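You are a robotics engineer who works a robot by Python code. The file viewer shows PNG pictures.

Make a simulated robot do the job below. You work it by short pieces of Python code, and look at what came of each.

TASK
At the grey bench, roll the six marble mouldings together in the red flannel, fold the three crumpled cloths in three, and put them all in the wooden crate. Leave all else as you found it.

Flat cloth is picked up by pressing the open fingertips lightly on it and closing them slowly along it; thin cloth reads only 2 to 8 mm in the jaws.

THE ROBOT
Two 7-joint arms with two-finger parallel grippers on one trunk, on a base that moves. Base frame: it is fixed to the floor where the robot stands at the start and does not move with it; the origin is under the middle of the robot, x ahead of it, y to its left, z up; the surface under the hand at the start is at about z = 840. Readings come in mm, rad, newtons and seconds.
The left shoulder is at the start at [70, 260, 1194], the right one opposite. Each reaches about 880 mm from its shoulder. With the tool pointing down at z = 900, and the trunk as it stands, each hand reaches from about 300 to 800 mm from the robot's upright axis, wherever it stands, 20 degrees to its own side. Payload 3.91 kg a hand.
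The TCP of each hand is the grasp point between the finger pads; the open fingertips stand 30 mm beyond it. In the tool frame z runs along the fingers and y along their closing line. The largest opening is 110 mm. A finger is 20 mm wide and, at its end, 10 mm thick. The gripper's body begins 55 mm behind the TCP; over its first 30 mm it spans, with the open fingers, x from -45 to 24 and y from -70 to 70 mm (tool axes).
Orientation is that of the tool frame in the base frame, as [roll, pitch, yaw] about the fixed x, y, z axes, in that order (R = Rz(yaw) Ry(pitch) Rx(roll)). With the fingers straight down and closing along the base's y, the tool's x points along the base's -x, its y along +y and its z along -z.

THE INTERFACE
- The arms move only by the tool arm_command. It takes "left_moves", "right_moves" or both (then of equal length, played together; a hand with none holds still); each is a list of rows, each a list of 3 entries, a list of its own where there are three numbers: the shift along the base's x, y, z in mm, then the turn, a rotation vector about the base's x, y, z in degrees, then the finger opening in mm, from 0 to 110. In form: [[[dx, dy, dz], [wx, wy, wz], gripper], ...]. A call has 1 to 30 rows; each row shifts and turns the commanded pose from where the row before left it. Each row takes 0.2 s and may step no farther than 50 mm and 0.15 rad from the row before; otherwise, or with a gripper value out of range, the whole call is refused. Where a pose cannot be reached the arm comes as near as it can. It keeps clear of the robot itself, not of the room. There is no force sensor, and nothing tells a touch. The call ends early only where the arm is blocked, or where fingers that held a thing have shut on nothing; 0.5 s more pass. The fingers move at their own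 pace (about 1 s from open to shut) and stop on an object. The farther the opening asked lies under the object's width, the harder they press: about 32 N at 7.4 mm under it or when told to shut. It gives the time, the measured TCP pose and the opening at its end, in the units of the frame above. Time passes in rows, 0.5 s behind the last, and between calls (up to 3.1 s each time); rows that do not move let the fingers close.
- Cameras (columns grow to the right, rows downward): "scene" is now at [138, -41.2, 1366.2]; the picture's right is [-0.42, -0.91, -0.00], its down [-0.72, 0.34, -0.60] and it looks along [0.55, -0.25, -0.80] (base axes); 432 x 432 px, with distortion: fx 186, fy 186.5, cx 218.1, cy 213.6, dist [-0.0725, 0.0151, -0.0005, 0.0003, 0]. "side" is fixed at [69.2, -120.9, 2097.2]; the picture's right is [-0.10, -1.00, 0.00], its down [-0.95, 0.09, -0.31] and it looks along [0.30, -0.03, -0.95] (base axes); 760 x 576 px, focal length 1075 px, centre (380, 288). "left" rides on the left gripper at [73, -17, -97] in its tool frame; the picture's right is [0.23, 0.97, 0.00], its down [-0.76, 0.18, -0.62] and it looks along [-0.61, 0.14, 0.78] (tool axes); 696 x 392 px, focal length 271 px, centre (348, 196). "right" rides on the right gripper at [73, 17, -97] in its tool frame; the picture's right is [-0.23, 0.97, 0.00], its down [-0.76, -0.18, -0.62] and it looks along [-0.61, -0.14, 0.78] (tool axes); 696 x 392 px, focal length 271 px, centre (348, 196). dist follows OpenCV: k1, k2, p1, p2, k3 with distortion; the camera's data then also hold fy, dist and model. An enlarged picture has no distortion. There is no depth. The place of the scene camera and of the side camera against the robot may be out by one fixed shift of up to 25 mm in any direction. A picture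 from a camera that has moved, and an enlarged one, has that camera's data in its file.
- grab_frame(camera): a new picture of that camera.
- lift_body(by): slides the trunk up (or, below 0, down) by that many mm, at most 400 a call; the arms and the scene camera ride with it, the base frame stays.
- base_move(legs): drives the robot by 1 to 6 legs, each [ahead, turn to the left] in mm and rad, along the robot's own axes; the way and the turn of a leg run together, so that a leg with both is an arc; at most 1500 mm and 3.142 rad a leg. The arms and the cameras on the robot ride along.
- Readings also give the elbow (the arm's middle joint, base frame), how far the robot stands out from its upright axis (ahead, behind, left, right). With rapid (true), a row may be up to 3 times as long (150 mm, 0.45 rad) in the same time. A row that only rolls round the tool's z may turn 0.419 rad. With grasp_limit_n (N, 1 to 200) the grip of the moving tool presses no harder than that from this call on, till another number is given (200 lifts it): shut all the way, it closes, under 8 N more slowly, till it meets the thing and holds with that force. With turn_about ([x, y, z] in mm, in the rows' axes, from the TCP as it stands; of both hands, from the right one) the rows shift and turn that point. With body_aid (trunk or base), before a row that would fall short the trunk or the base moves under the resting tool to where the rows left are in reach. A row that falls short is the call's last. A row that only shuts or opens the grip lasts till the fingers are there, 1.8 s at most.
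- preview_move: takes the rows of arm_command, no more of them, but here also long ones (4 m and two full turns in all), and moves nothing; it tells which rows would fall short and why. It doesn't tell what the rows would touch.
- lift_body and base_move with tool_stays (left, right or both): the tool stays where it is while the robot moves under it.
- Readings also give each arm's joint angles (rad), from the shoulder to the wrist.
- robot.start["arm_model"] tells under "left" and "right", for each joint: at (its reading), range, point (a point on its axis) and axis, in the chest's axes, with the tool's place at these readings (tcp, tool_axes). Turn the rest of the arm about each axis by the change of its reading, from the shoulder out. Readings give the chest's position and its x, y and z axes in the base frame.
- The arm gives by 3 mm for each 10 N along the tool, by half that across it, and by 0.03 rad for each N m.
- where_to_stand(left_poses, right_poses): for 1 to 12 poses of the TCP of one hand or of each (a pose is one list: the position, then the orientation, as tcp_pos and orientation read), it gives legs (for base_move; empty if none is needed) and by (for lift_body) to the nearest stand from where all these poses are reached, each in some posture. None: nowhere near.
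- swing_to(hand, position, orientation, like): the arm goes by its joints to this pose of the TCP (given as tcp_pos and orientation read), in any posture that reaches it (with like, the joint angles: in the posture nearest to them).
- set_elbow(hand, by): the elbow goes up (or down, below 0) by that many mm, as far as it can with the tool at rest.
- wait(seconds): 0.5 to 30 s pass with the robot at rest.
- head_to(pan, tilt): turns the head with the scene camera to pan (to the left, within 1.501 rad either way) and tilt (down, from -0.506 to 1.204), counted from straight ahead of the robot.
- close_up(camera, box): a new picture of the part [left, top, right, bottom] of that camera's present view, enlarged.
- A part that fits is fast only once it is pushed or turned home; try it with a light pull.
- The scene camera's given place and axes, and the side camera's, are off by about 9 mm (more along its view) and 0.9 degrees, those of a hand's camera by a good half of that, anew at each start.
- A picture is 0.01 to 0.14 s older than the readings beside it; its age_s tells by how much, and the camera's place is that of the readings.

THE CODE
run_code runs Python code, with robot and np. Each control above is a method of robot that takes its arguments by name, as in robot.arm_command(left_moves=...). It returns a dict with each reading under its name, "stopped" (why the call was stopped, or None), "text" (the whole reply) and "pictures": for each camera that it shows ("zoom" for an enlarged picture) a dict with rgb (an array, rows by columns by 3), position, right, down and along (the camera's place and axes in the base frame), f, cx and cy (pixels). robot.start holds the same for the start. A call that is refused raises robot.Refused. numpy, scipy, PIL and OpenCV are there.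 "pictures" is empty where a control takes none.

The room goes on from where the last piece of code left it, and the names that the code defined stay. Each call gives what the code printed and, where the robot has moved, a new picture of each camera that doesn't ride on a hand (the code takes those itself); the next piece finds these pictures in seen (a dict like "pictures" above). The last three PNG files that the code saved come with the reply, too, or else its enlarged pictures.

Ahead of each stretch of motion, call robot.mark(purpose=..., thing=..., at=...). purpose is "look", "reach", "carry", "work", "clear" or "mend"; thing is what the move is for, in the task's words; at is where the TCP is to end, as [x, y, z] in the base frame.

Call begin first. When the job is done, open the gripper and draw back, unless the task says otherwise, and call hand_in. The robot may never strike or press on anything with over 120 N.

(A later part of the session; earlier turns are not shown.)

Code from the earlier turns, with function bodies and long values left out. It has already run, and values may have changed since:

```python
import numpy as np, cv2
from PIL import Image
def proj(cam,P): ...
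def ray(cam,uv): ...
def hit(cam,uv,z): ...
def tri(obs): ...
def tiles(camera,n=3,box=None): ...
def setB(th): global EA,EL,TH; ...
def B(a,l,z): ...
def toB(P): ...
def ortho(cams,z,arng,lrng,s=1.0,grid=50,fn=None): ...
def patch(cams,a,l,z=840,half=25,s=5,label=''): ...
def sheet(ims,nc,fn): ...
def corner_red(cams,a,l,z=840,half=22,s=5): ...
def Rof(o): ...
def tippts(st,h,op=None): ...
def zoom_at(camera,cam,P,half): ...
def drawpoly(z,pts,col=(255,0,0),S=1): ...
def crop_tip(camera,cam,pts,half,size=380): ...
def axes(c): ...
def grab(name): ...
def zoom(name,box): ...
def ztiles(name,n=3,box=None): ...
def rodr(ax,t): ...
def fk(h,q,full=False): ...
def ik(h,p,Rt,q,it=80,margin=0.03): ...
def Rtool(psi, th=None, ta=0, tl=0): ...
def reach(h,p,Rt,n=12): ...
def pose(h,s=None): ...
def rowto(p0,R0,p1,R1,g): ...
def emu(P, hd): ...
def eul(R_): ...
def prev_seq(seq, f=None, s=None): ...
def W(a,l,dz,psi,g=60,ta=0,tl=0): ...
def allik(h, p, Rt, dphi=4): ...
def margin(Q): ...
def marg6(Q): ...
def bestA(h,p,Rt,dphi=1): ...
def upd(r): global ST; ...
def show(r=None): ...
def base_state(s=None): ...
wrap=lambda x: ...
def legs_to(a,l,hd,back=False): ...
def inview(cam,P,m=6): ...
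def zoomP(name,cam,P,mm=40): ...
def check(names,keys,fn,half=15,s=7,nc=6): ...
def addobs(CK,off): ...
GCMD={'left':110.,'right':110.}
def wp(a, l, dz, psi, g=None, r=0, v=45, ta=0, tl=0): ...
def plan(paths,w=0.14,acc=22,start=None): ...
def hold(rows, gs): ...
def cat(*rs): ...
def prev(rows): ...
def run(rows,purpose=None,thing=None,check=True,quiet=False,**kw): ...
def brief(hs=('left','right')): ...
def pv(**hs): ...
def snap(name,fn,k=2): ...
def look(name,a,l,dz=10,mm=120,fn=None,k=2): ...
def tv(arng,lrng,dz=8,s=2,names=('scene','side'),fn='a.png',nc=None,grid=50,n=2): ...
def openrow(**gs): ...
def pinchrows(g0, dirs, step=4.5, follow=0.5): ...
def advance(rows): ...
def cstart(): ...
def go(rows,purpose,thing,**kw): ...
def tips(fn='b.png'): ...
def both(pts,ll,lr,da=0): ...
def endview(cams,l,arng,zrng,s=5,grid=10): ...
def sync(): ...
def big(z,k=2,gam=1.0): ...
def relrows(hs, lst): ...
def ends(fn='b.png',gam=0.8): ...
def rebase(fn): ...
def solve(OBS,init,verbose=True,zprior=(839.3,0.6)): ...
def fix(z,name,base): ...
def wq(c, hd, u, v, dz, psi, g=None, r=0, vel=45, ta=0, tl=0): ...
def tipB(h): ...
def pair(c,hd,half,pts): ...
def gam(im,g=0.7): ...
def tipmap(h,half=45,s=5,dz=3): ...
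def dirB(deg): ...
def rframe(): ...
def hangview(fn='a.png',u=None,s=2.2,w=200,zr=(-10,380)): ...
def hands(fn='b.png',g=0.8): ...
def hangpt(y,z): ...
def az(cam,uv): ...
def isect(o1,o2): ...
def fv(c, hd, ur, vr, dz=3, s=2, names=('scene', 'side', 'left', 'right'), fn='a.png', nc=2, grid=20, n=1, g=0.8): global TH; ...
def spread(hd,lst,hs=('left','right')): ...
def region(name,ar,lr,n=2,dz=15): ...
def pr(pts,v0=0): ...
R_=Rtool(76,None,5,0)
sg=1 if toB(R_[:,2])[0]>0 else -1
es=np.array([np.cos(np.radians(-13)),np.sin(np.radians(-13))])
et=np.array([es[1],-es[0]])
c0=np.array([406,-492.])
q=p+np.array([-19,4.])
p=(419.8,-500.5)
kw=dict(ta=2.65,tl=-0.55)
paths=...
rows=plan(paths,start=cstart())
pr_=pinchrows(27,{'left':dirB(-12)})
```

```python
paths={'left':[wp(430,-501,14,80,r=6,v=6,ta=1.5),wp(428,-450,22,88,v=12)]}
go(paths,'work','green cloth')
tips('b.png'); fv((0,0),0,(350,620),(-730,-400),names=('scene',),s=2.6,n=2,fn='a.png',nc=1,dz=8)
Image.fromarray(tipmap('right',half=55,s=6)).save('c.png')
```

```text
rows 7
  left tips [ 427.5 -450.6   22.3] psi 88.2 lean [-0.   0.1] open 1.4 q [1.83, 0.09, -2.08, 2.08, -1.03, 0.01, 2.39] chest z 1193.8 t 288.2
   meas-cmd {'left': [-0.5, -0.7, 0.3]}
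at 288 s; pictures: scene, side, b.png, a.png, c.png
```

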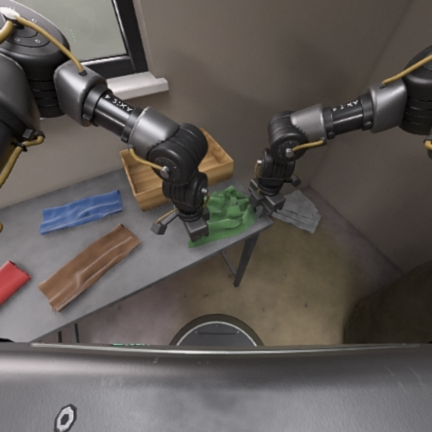

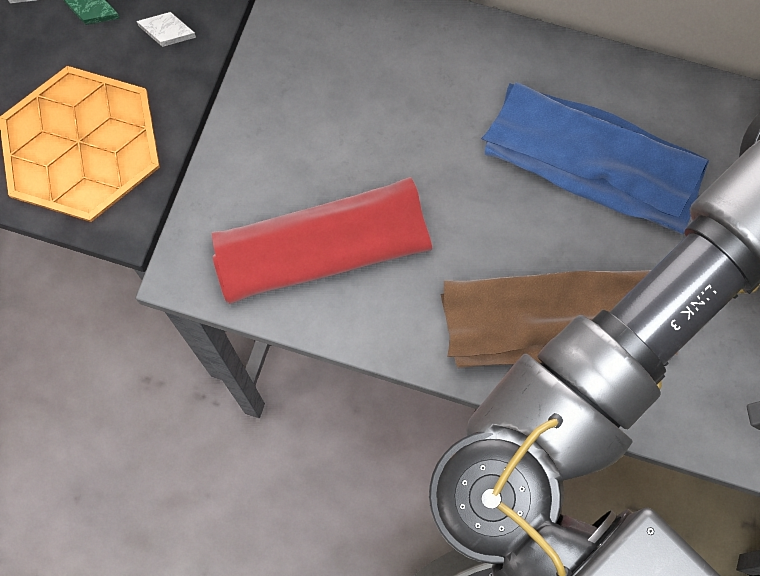

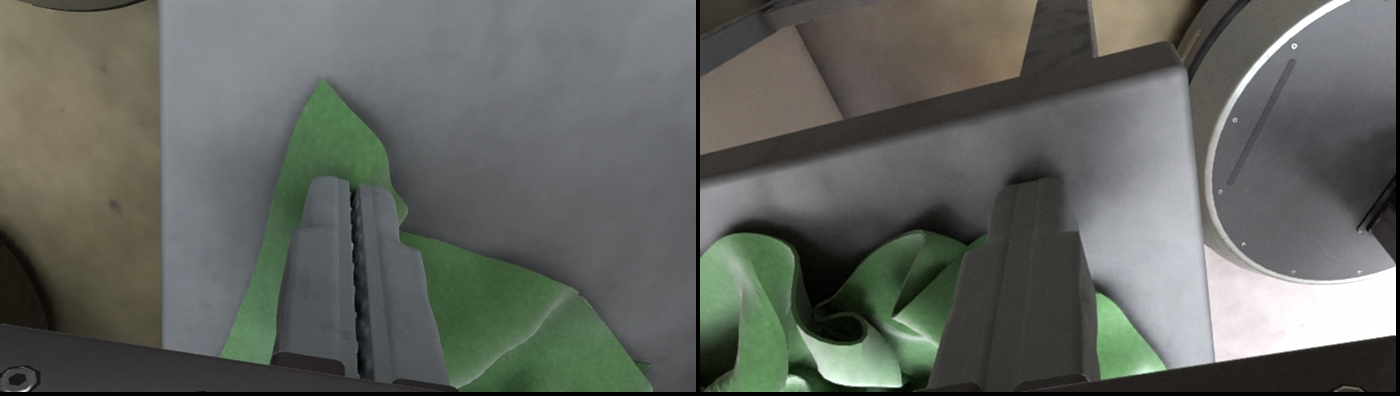

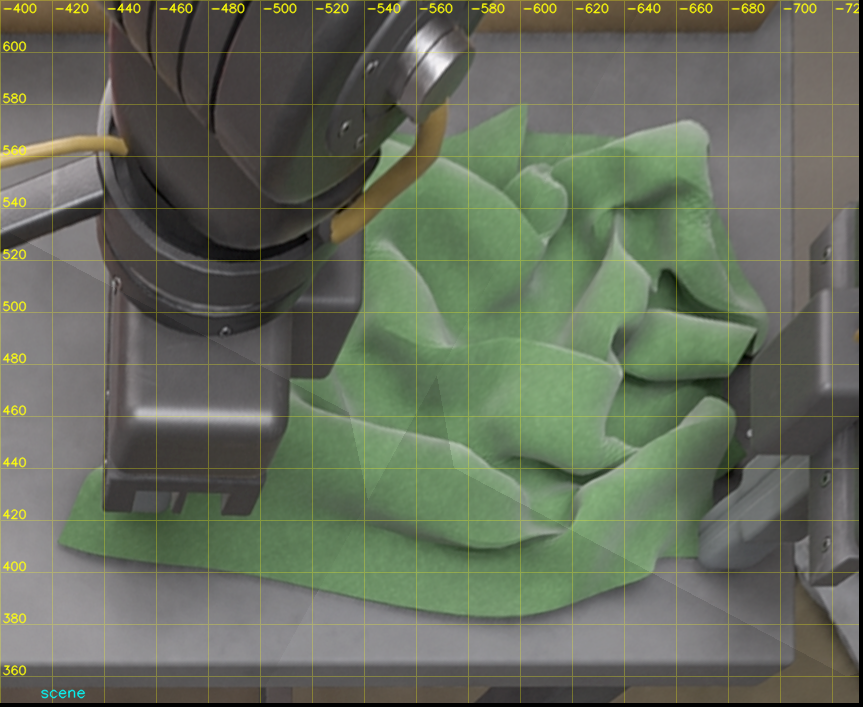

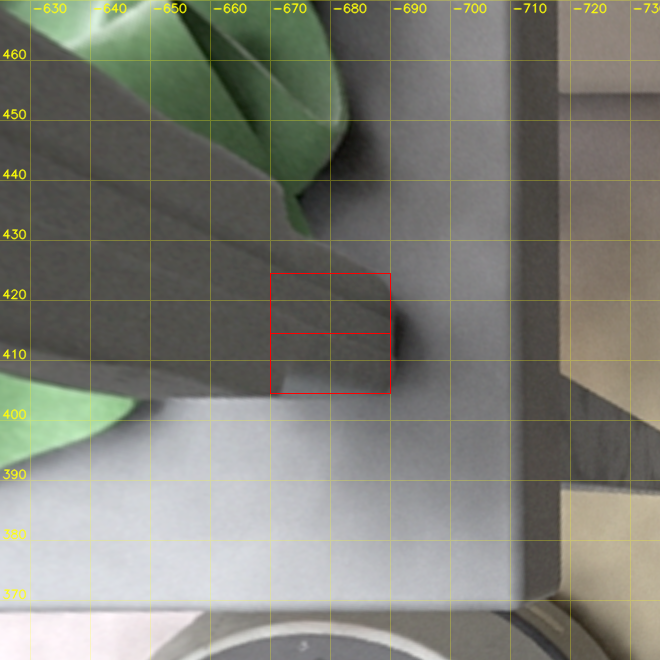

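```python
paths={'right':[wp(388,-681,0.8,-90,g=0,v=6)]}
go(paths,'work','green cloth')
tips('b.png'); fv((0,0),0,(350,620),(-730,-400),names=('scene',),s=2.6,n=2,fn='a.png',nc=1,dz=8)
Image.fromarray(tipmap('right',half=70,s=5)).save('c.png')
```

```text
rows 5
  right tips [ 388.6 -680.9    3.1] psi -90.0 lean [0.2 0.2] open 0.0 q [1.8, 0.3, -2.17, 1.91, -1.0, 0.05, 1.05] chest z 1193.8 t 289.7
   meas-cmd {'right': [0.5, -0.0, 2.3]}
at 290 s; pictures: scene, side, b.png, a.png, c.png
```

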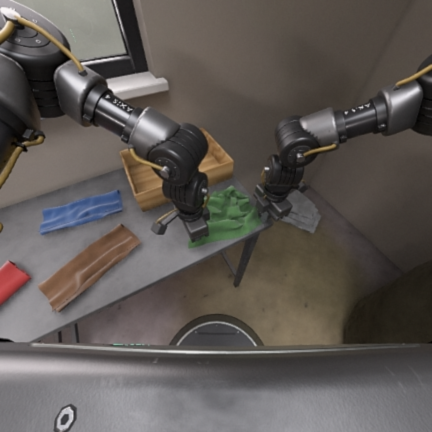

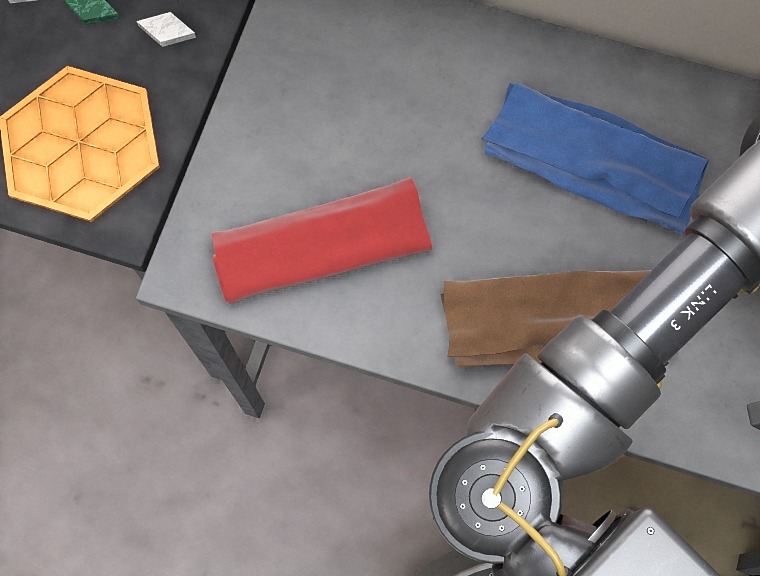

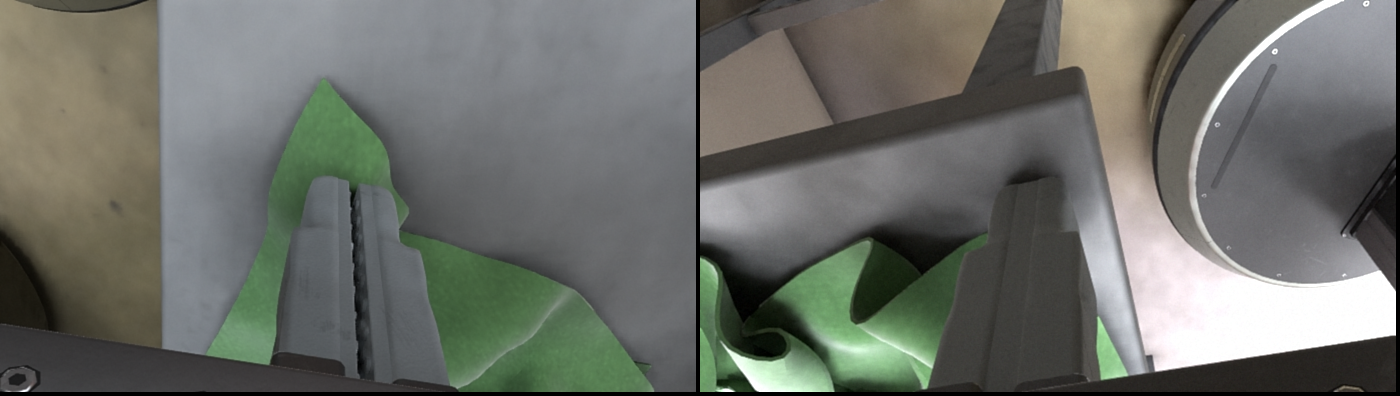

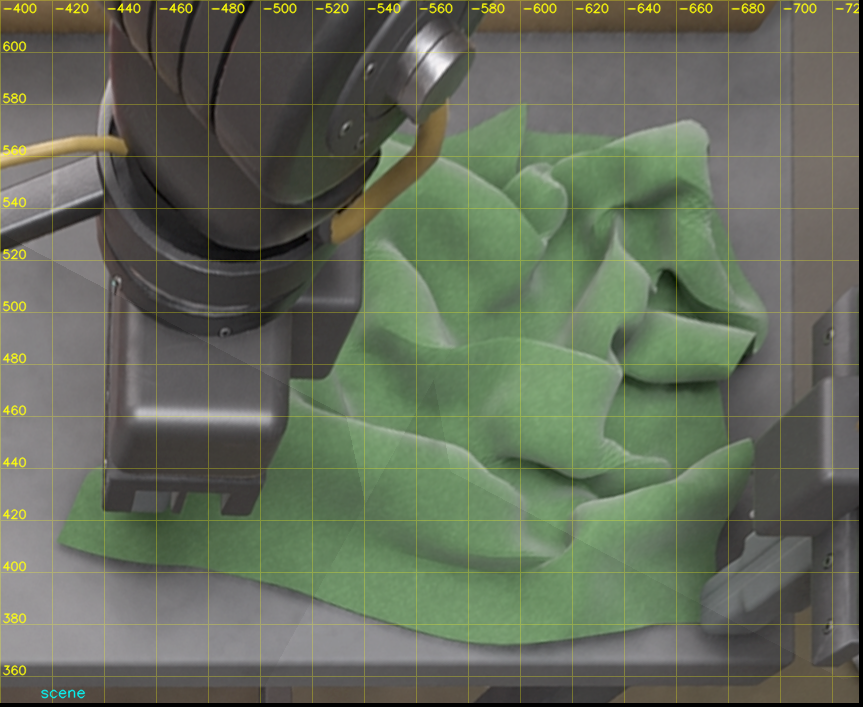

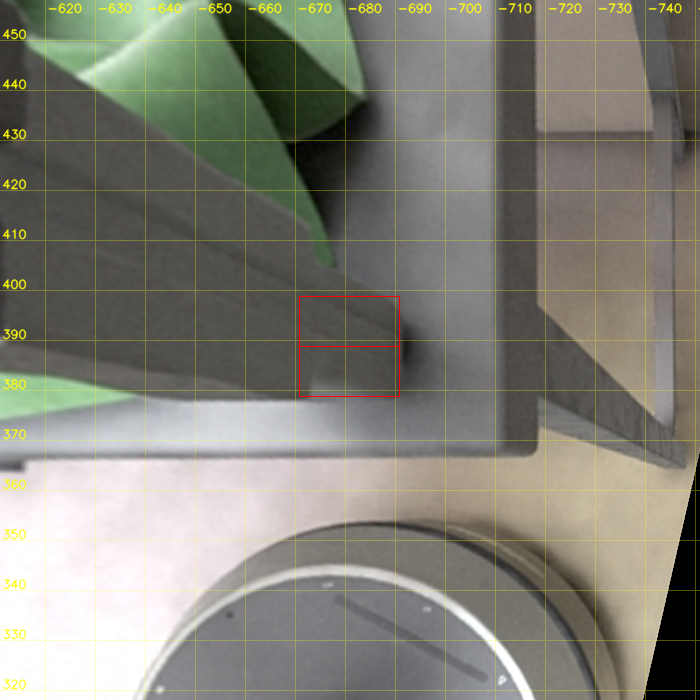

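```python
kw=dict(ta=1.5,tl=0.2)
paths={'right':[wp(388.5,-680,7,-90,g=0,r=2,v=6),wp(394,-671,8,-86,g=6,r=3,v=8,**kw),wp(406.5,-668,7,-84,g=28,r=2,v=6,**kw),wp(406.5,-668,0,-84,g=28,v=3,**kw)]}
go(paths,'reach','green cloth')
tips('b.png')
Image.fromarray(tipmap('right',half=55,s=6)).save('c.png')
```

```text
rows 7
  right tips [ 405.9 -667.9    2.9] psi -83.8 lean [1.3 0.3] open 28.2 q [1.8, 0.26, -2.16, 1.87, -0.99, 0.05, 0.96] chest z 1193.8 t 291.3
   meas-cmd {'right': [-0.5, 0.1, 2.9]}
at 291 s; pictures: scene, side, b.png, c.png
```

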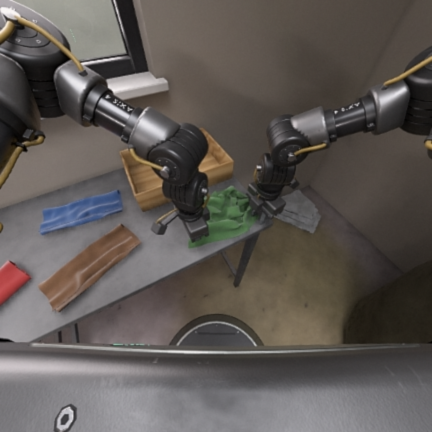

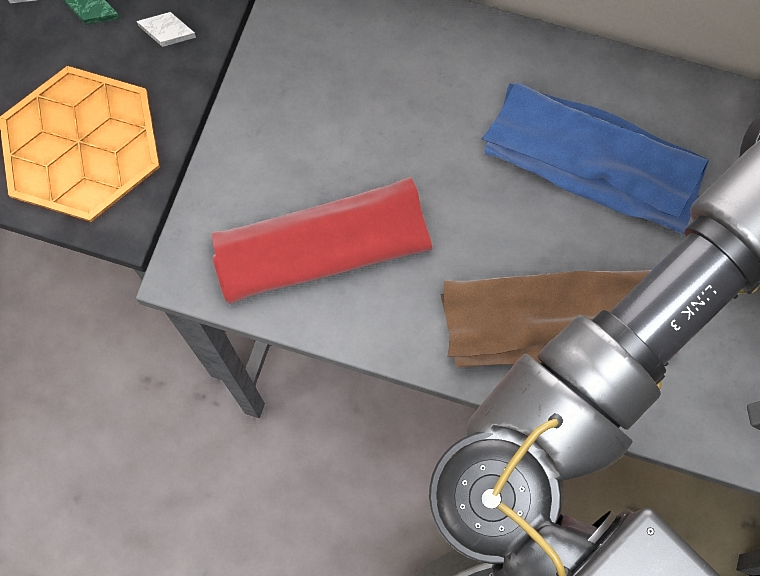

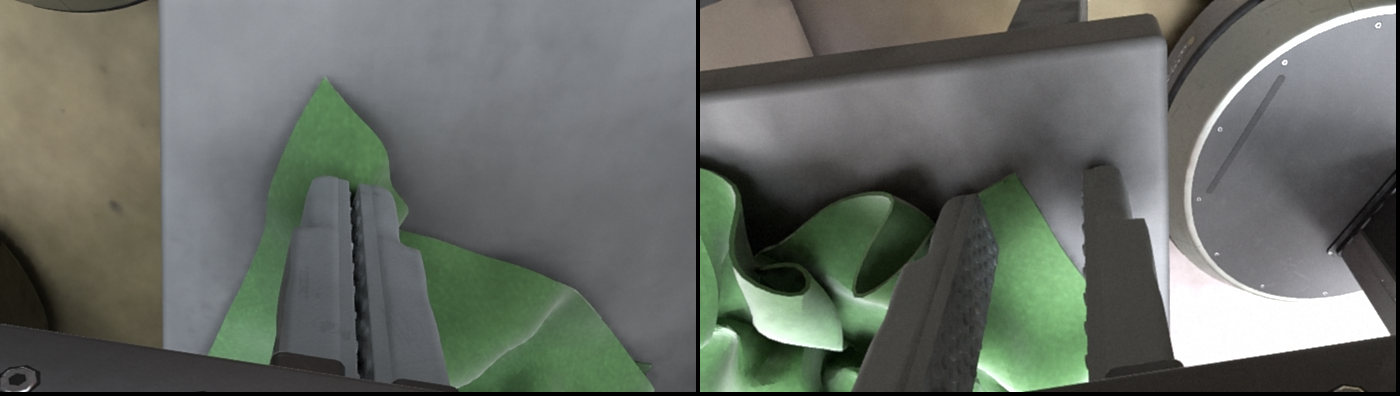

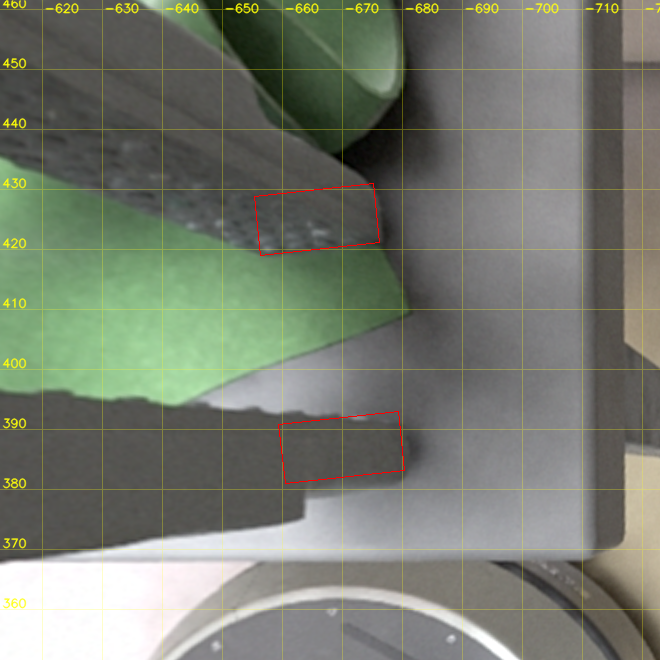

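```python
k5=dict(ta=4.9,tl=1.0); k1=dict(ta=1.0,tl=0.2)
paths={'right':[wp(406.5,-668,8,-83,g=28,r=2,v=6,ta=2.5,tl=0.4),wp(418,-666.5,7,-78,g=0,r=1,v=6,**k5),wp(418,-666.5,1.3,-78,g=0,v=3,**k5)]}
rows=plan(paths,start=cstart())
go(rows,'mend','green cloth')
tips('a.png')
paths={'right':[wp(406.5,-667.5,2.5,-79,g=26,v=2.5,**k5)]}
rows=plan(paths,start=cstart()); print([r[2] for r in rows['right']])
Image.fromarray(tipmap('right',half=55,s=6)).save('c.png')
```

```text
rows 6
  right tips [ 417.5 -666.2    3.9] psi -77.8 lean [4.8 1.3] open 0.0 q [1.81, 0.27, -2.18, 1.88, -0.93, 0.0, 0.85] chest z 1193.9 t 292.8
   meas-cmd {'right': [-0.4, 0.1, 2.6]}
[5.2, 10.4, 15.6, 20.8, 26.0]
at 293 s; pictures: scene, side, a.png, c.png
```

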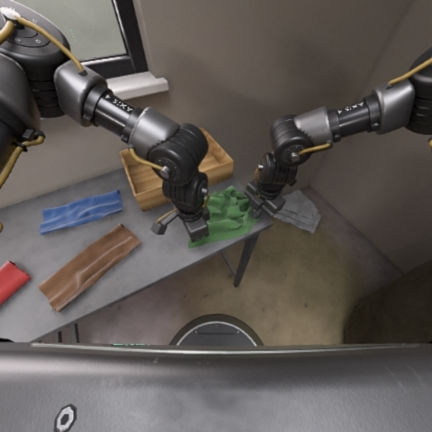

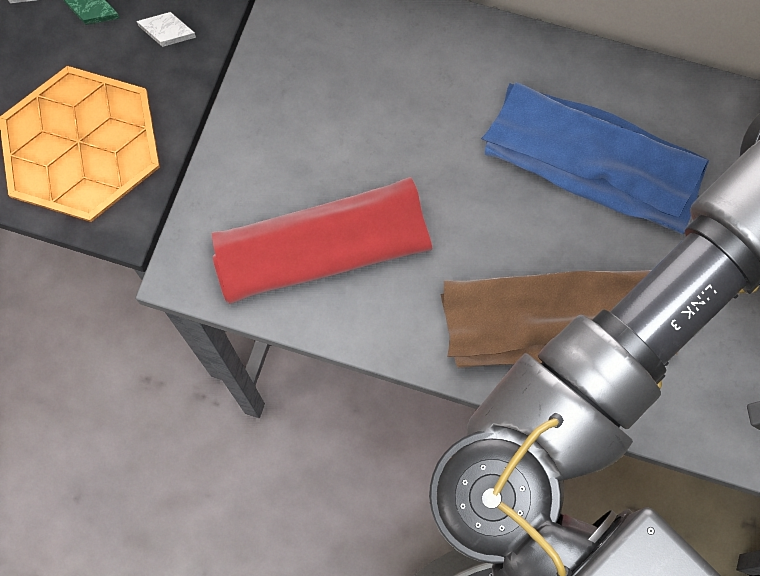

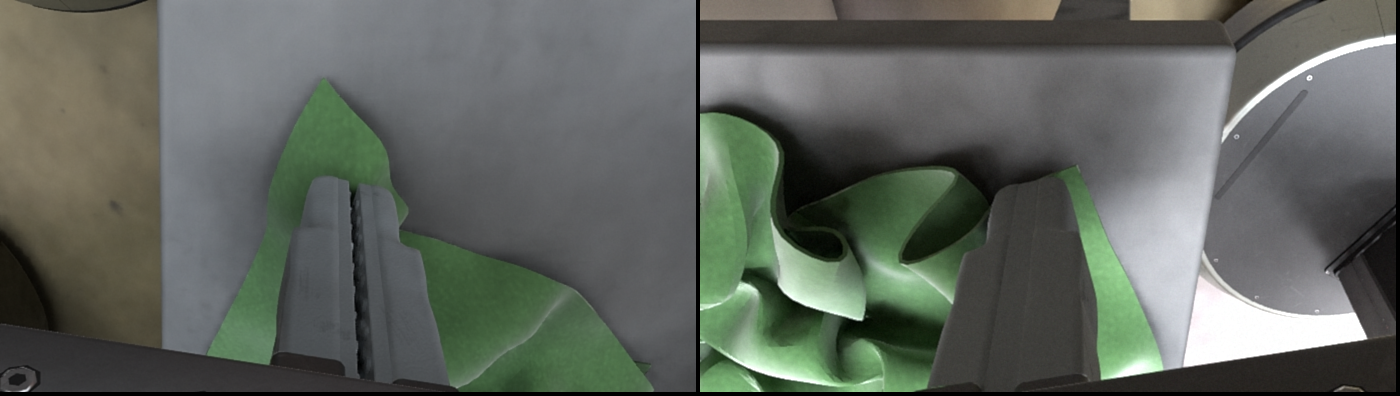

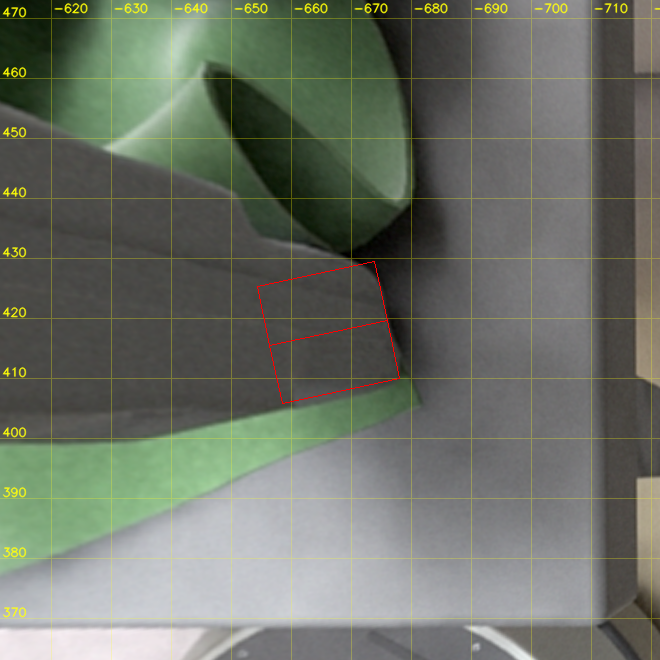

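```python
paths={'right':[wp(402.5,-668,2.6,-79,g=28,v=2.7,r=0,**k5),wp(402.5,-668,0.2,-79,g=28,v=3,**k1)]}
rows=plan(paths,start=cstart()); print([r[2] for r in rows['right']])
go(rows,'mend','green cloth')
tips('a.png')
Image.fromarray(tipmap('right',half=55,s=6)).save('c.png')
```

```text
[4.4, 8.9, 13.3, 17.8, 22.2, 28.0, 28.0, 28.0]
rows 8
  right tips [ 403.4 -667.8    3.8] psi -78.9 lean [1.4 0.2] open 27.9 q [1.81, 0.26, -2.18, 1.88, -0.97, 0.04, 0.88] chest z 1193.8 t 294.7
   meas-cmd {'right': [0.7, 0.2, 3.6]}
at 295 s; pictures: scene, side, a.png, c.png
```

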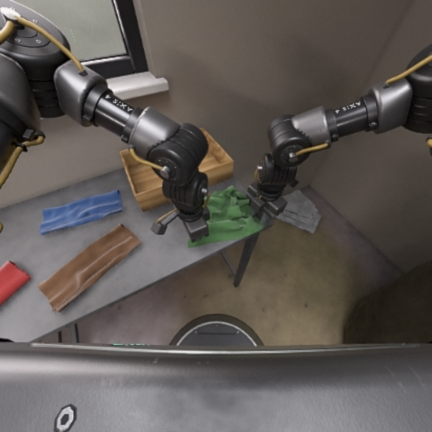

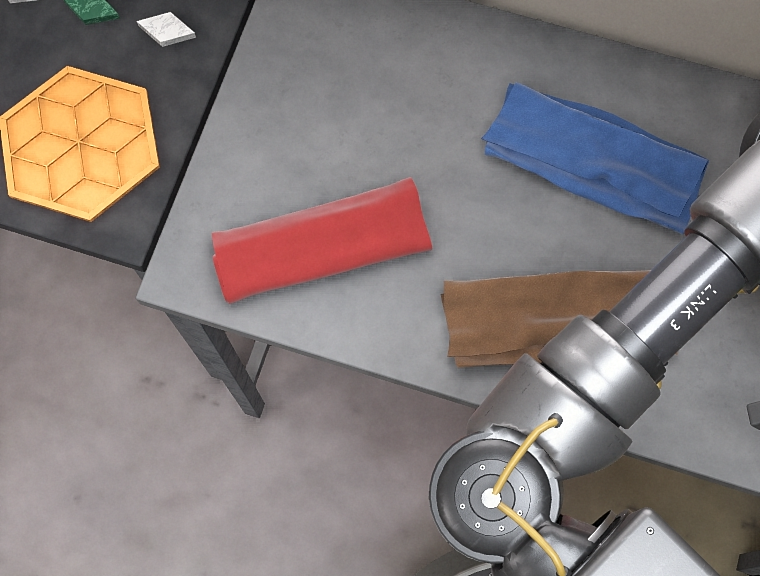

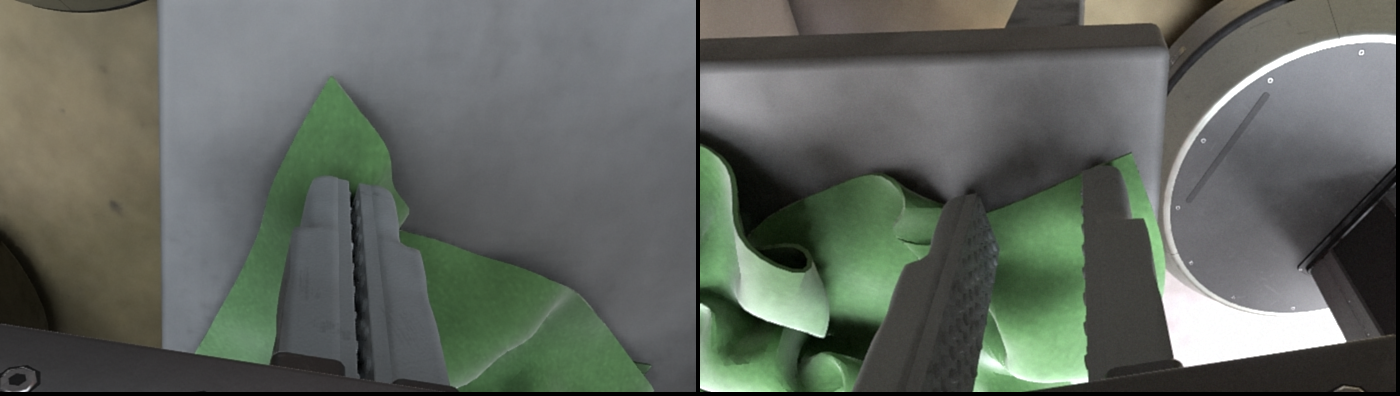

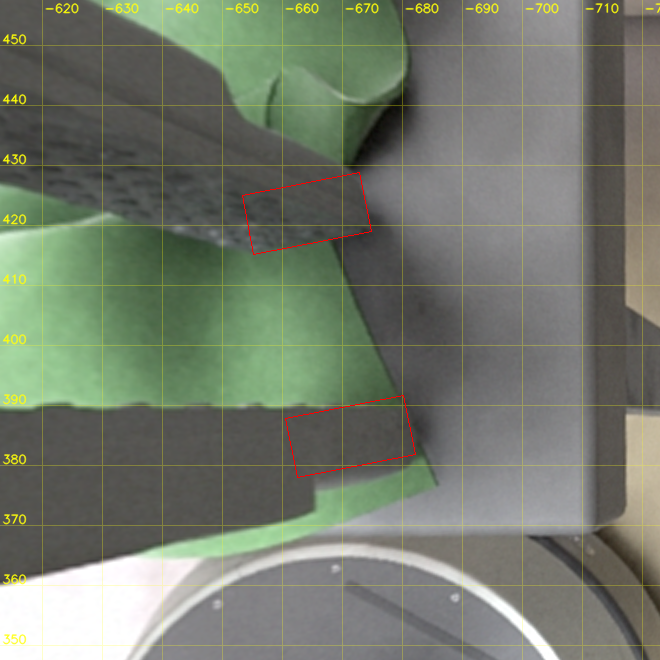

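```python
k3=dict(ta=2.8,tl=0.55)
rows=plan({'right':[wp(402.8,-668,0.6,-79,g=28,v=3,**k3)]},start=cstart())
rows=cat(rows,pinchrows(28,{'right':dirB(11)}))
go(rows,'mend','green cloth')
tips('a.png')
```

```text
rows 8
  right tips [ 413.8 -665.8    3.5] psi -78.8 lean [2.6 0.5] open 0.0 q [1.8, 0.25, -2.17, 1.86, -0.96, 0.04, 0.87] chest z 1193.8 t 296.4
   meas-cmd {'right': [-0.7, -0.1, 2.9]}
at 296 s; pictures: scene, side, a.png
```

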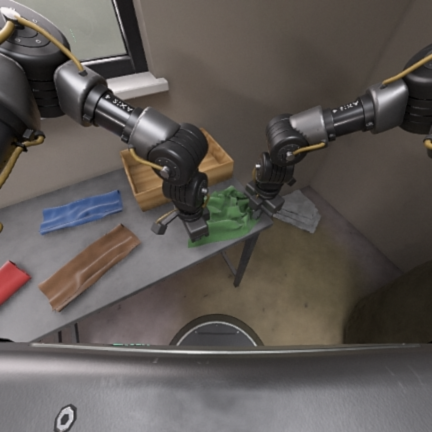

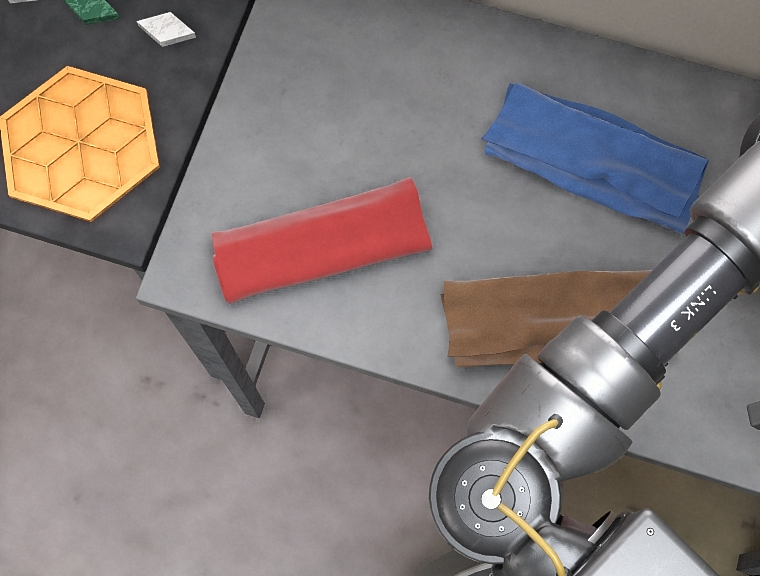

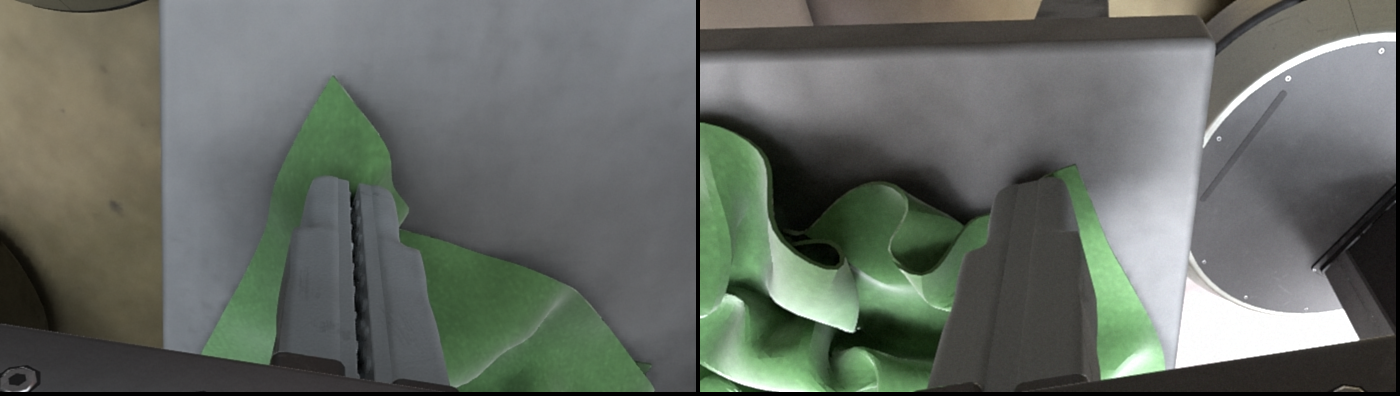

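```python
GCMD['right']=0.
k4=dict(ta=3.9,tl=0.8)
paths={'right':[wp(411,-666,1.2,-79,g=0,v=3,r=1,**k4),wp(394,-668.5,2.2,-79,g=26,v=3.2,**k4),wp(394,-668.5,-1.0,-79,g=26,v=3)],
       'left':[wp(427,-451,22,88,r=1),wp(420,-454,22,88),wp(420,-454,22,88)]}
rows=plan(paths,start=cstart()); print([r[2] for r in rows['right']])
go(rows,'mend','green cloth')
tips('a.png')
Image.fromarray(tipmap('right',half=55,s=6)).save('c.png')
```

```text
[0.0, 0.0, 6.8, 11.3, 15.8, 20.3, 26.0, 26.0, 26.0]
rows 9
  right tips [ 394.4 -668.1    3.4] psi -79.1 lean [0.4 0.1] open 25.8 q [1.82, 0.26, -2.19, 1.9, -0.97, 0.06, 0.9] chest z 1192.4 t 298.5
  left tips [ 420.  -454.    22.2] psi 88.1 lean [-0.   0.2] open 1.4 q [1.83, 0.07, -2.06, 2.08, -1.04, 0.01, 2.41] chest z 1192.4 t 298.5
   meas-cmd {'right': [0.2, 0.3, 4.4], 'left': [0.0, -0.1, 0.2]}
at 299 s; pictures: scene, side, a.png, c.png
```

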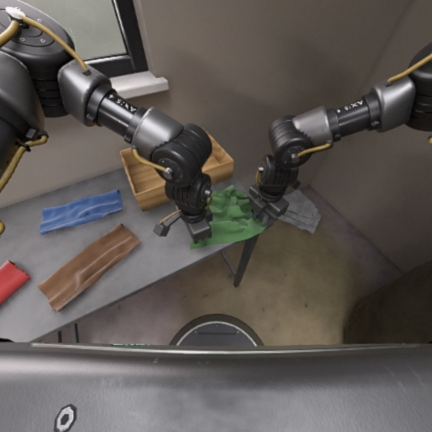

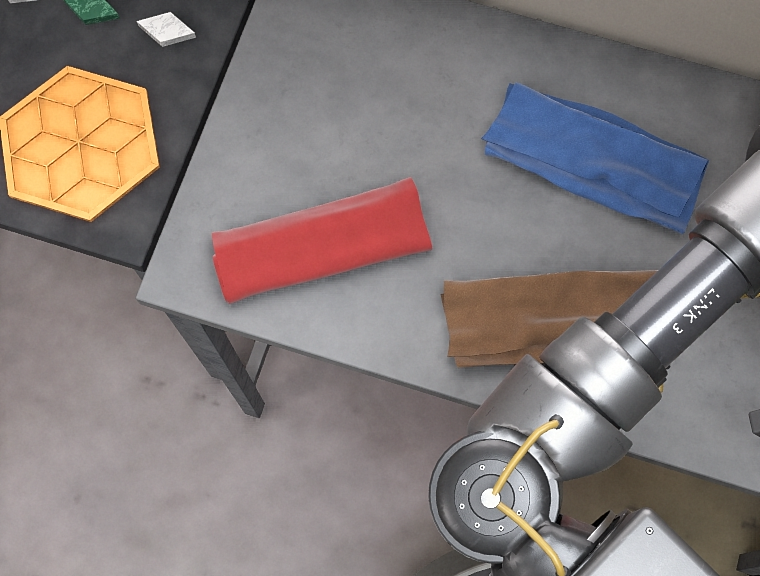

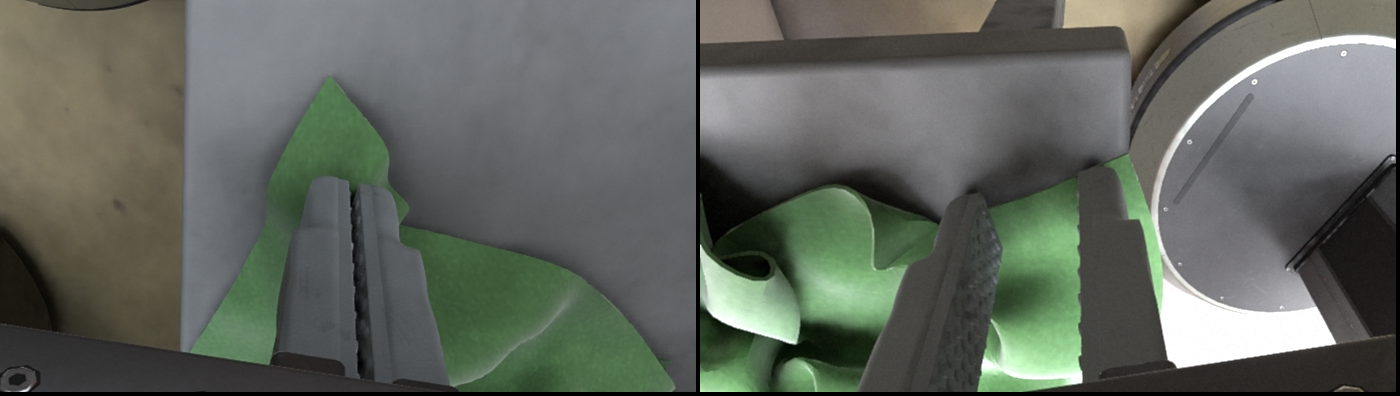

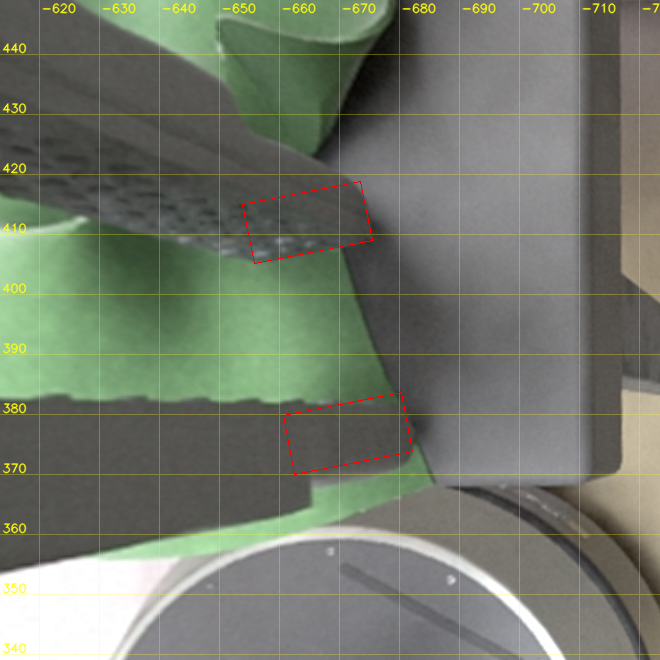

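```python
pr_=pinchrows(26,{'right':dirB(11)}); print([r[2] for r in pr_['right']])
go({'right':pr_['right'][:3]},'mend','green cloth')
tips('a.png')
```

```text
[21.7, 17.3, 13.0, 8.7, 4.3, 0.0, 0.0]
rows 3
  right tips [ 398.9 -667.3    3.5] psi -79.1 lean [0.1 0. ] open 12.9 q [1.82, 0.24, -2.19, 1.88, -0.97, 0.07, 0.89] chest z 1192.3 t 299.6
   meas-cmd {'right': [-1.6, -0.1, 4.5]}
at 300 s; pictures: scene, side, a.png
```

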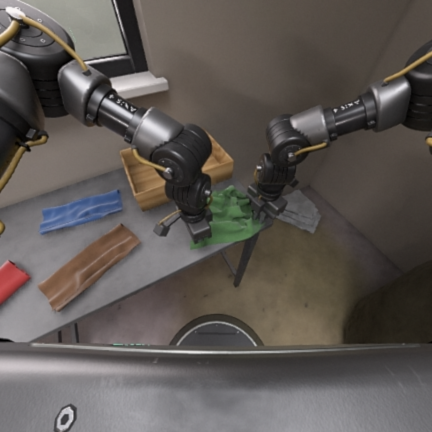

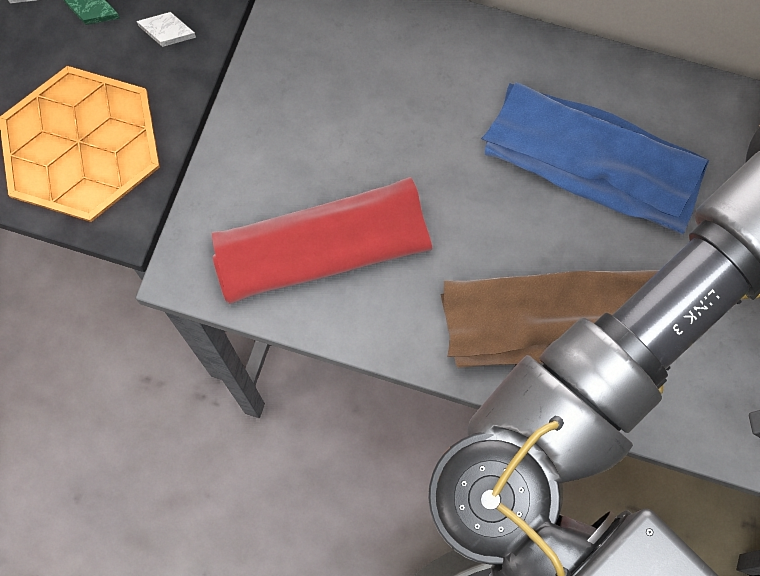

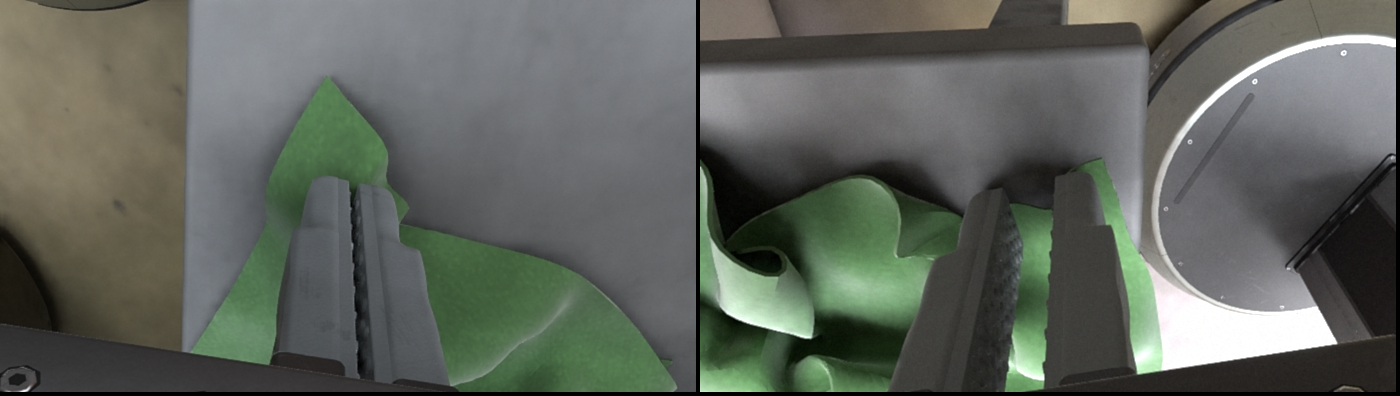

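```python
go({'right':pr_['right'][3:]},'mend','green cloth')
tips('a.png')
```

```text
rows 4
  right tips [ 404.1 -666.5    3.4] psi -79.0 lean [0.3 0.2] open 0.0 q [1.82, 0.24, -2.19, 1.86, -0.97, 0.08, 0.88] chest z 1192.3 t 305.3
   meas-cmd {'right': [-0.8, -0.2, 4.4]}
at 305 s; pictures: scene, side, a.png
```

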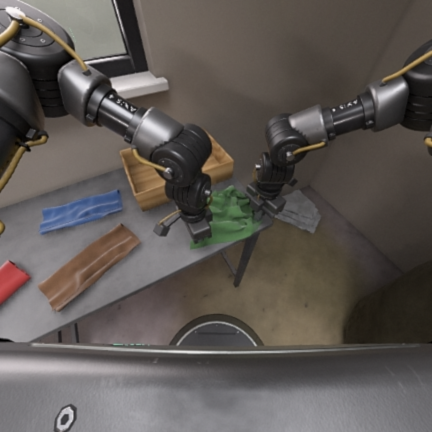

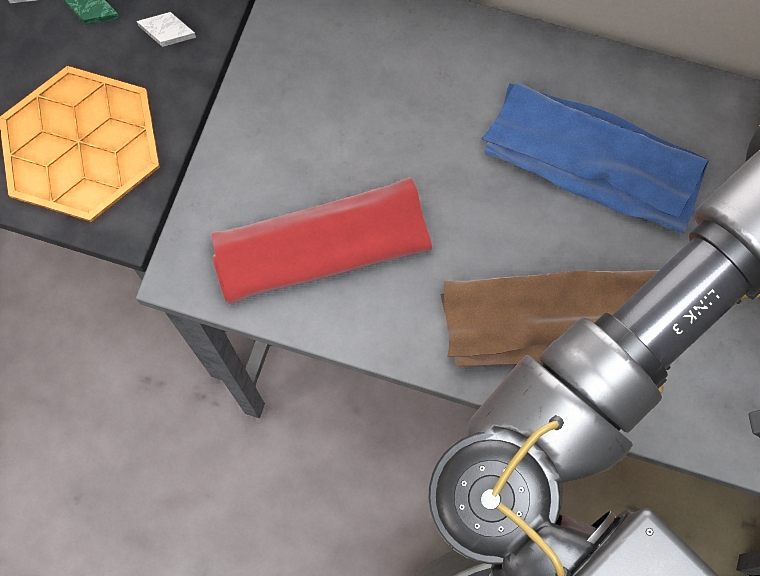

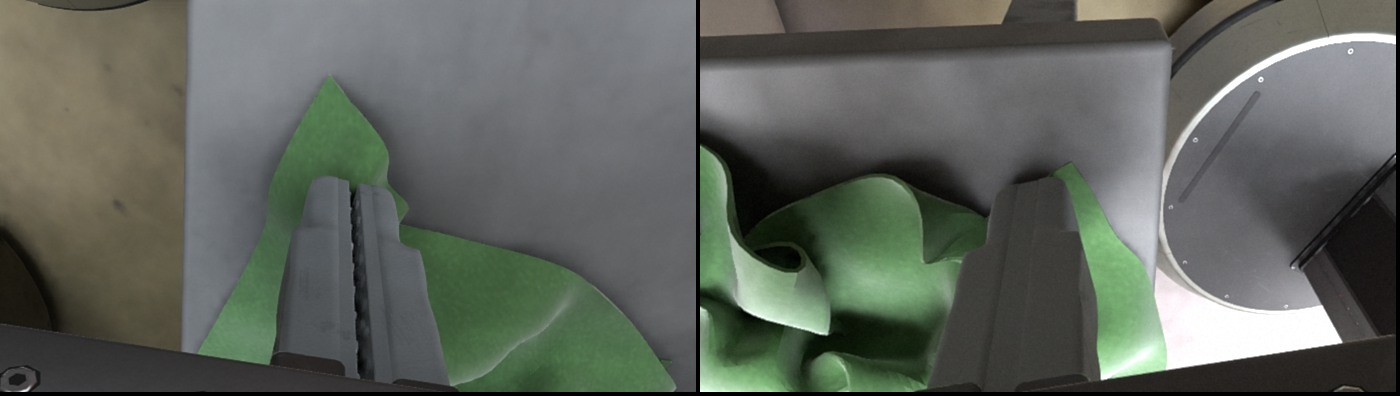

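```python
GCMD['right']=0.
go({'right':[wp(405,-666,6,-79,g=0,v=4,r=2),wp(408,-662,15,-76,g=0,v=5)]},'mend','green cloth')
tips('a.png')
Image.fromarray(tipmap('right',half=55,s=6)).save('c.png')
z=look('scene',410,-650,10,90); Image.fromarray(big(z,2,0.7)).save('b.png')
```

```text
rows 4
  right tips [ 407.5 -661.5   14.9] psi -76.2 lean [0.2 0.2] open 0.0 q [1.84, 0.23, -2.17, 1.87, -0.98, 0.1, 0.85] chest z 1192.3 t 306.5
   meas-cmd {'right': [-0.5, 0.4, -0.1]}
at 306 s; pictures: scene, side, a.png, c.png, b.png
```

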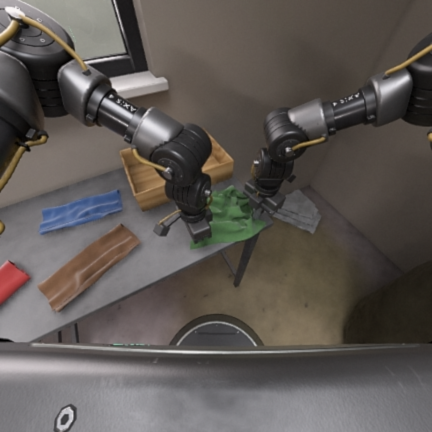

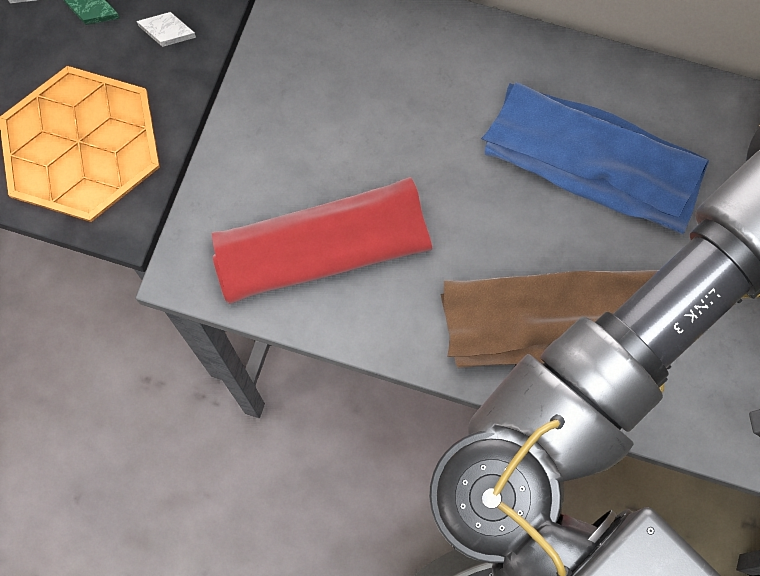

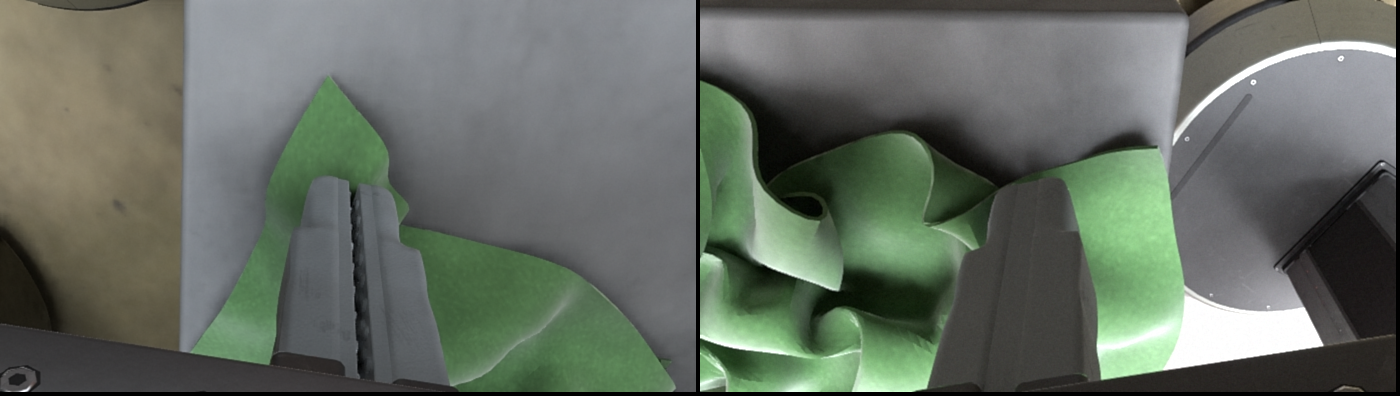

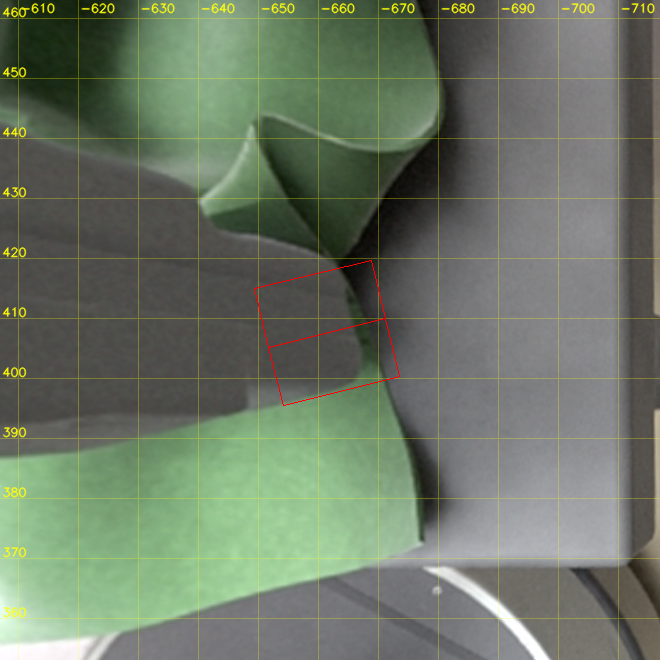

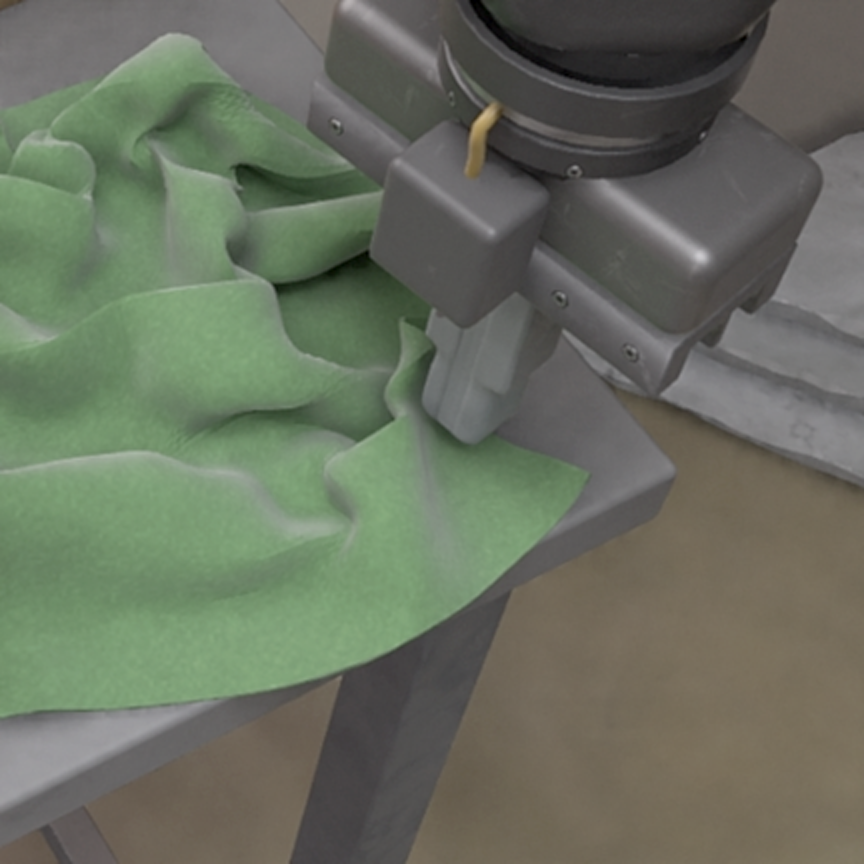

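```python
go({'right':[wp(395,-656,12,-76,g=34,v=6,r=2),wp(395,-656,-1.0,-76,g=34,v=4)]},'mend','green cloth')
tips('a.png')
Image.fromarray(tipmap('right',half=55,s=6)).save('c.png')
```

```text
rows 6
  right tips [ 395.  -655.8    3.5] psi -76.1 lean [0.6 0.1] open 34.0 q [1.82, 0.23, -2.17, 1.91, -0.98, 0.05, 0.88] chest z 1192.4 t 308.0
   meas-cmd {'right': [-0.3, 0.2, 4.5]}
at 308 s; pictures: scene, side, a.png, c.png
```

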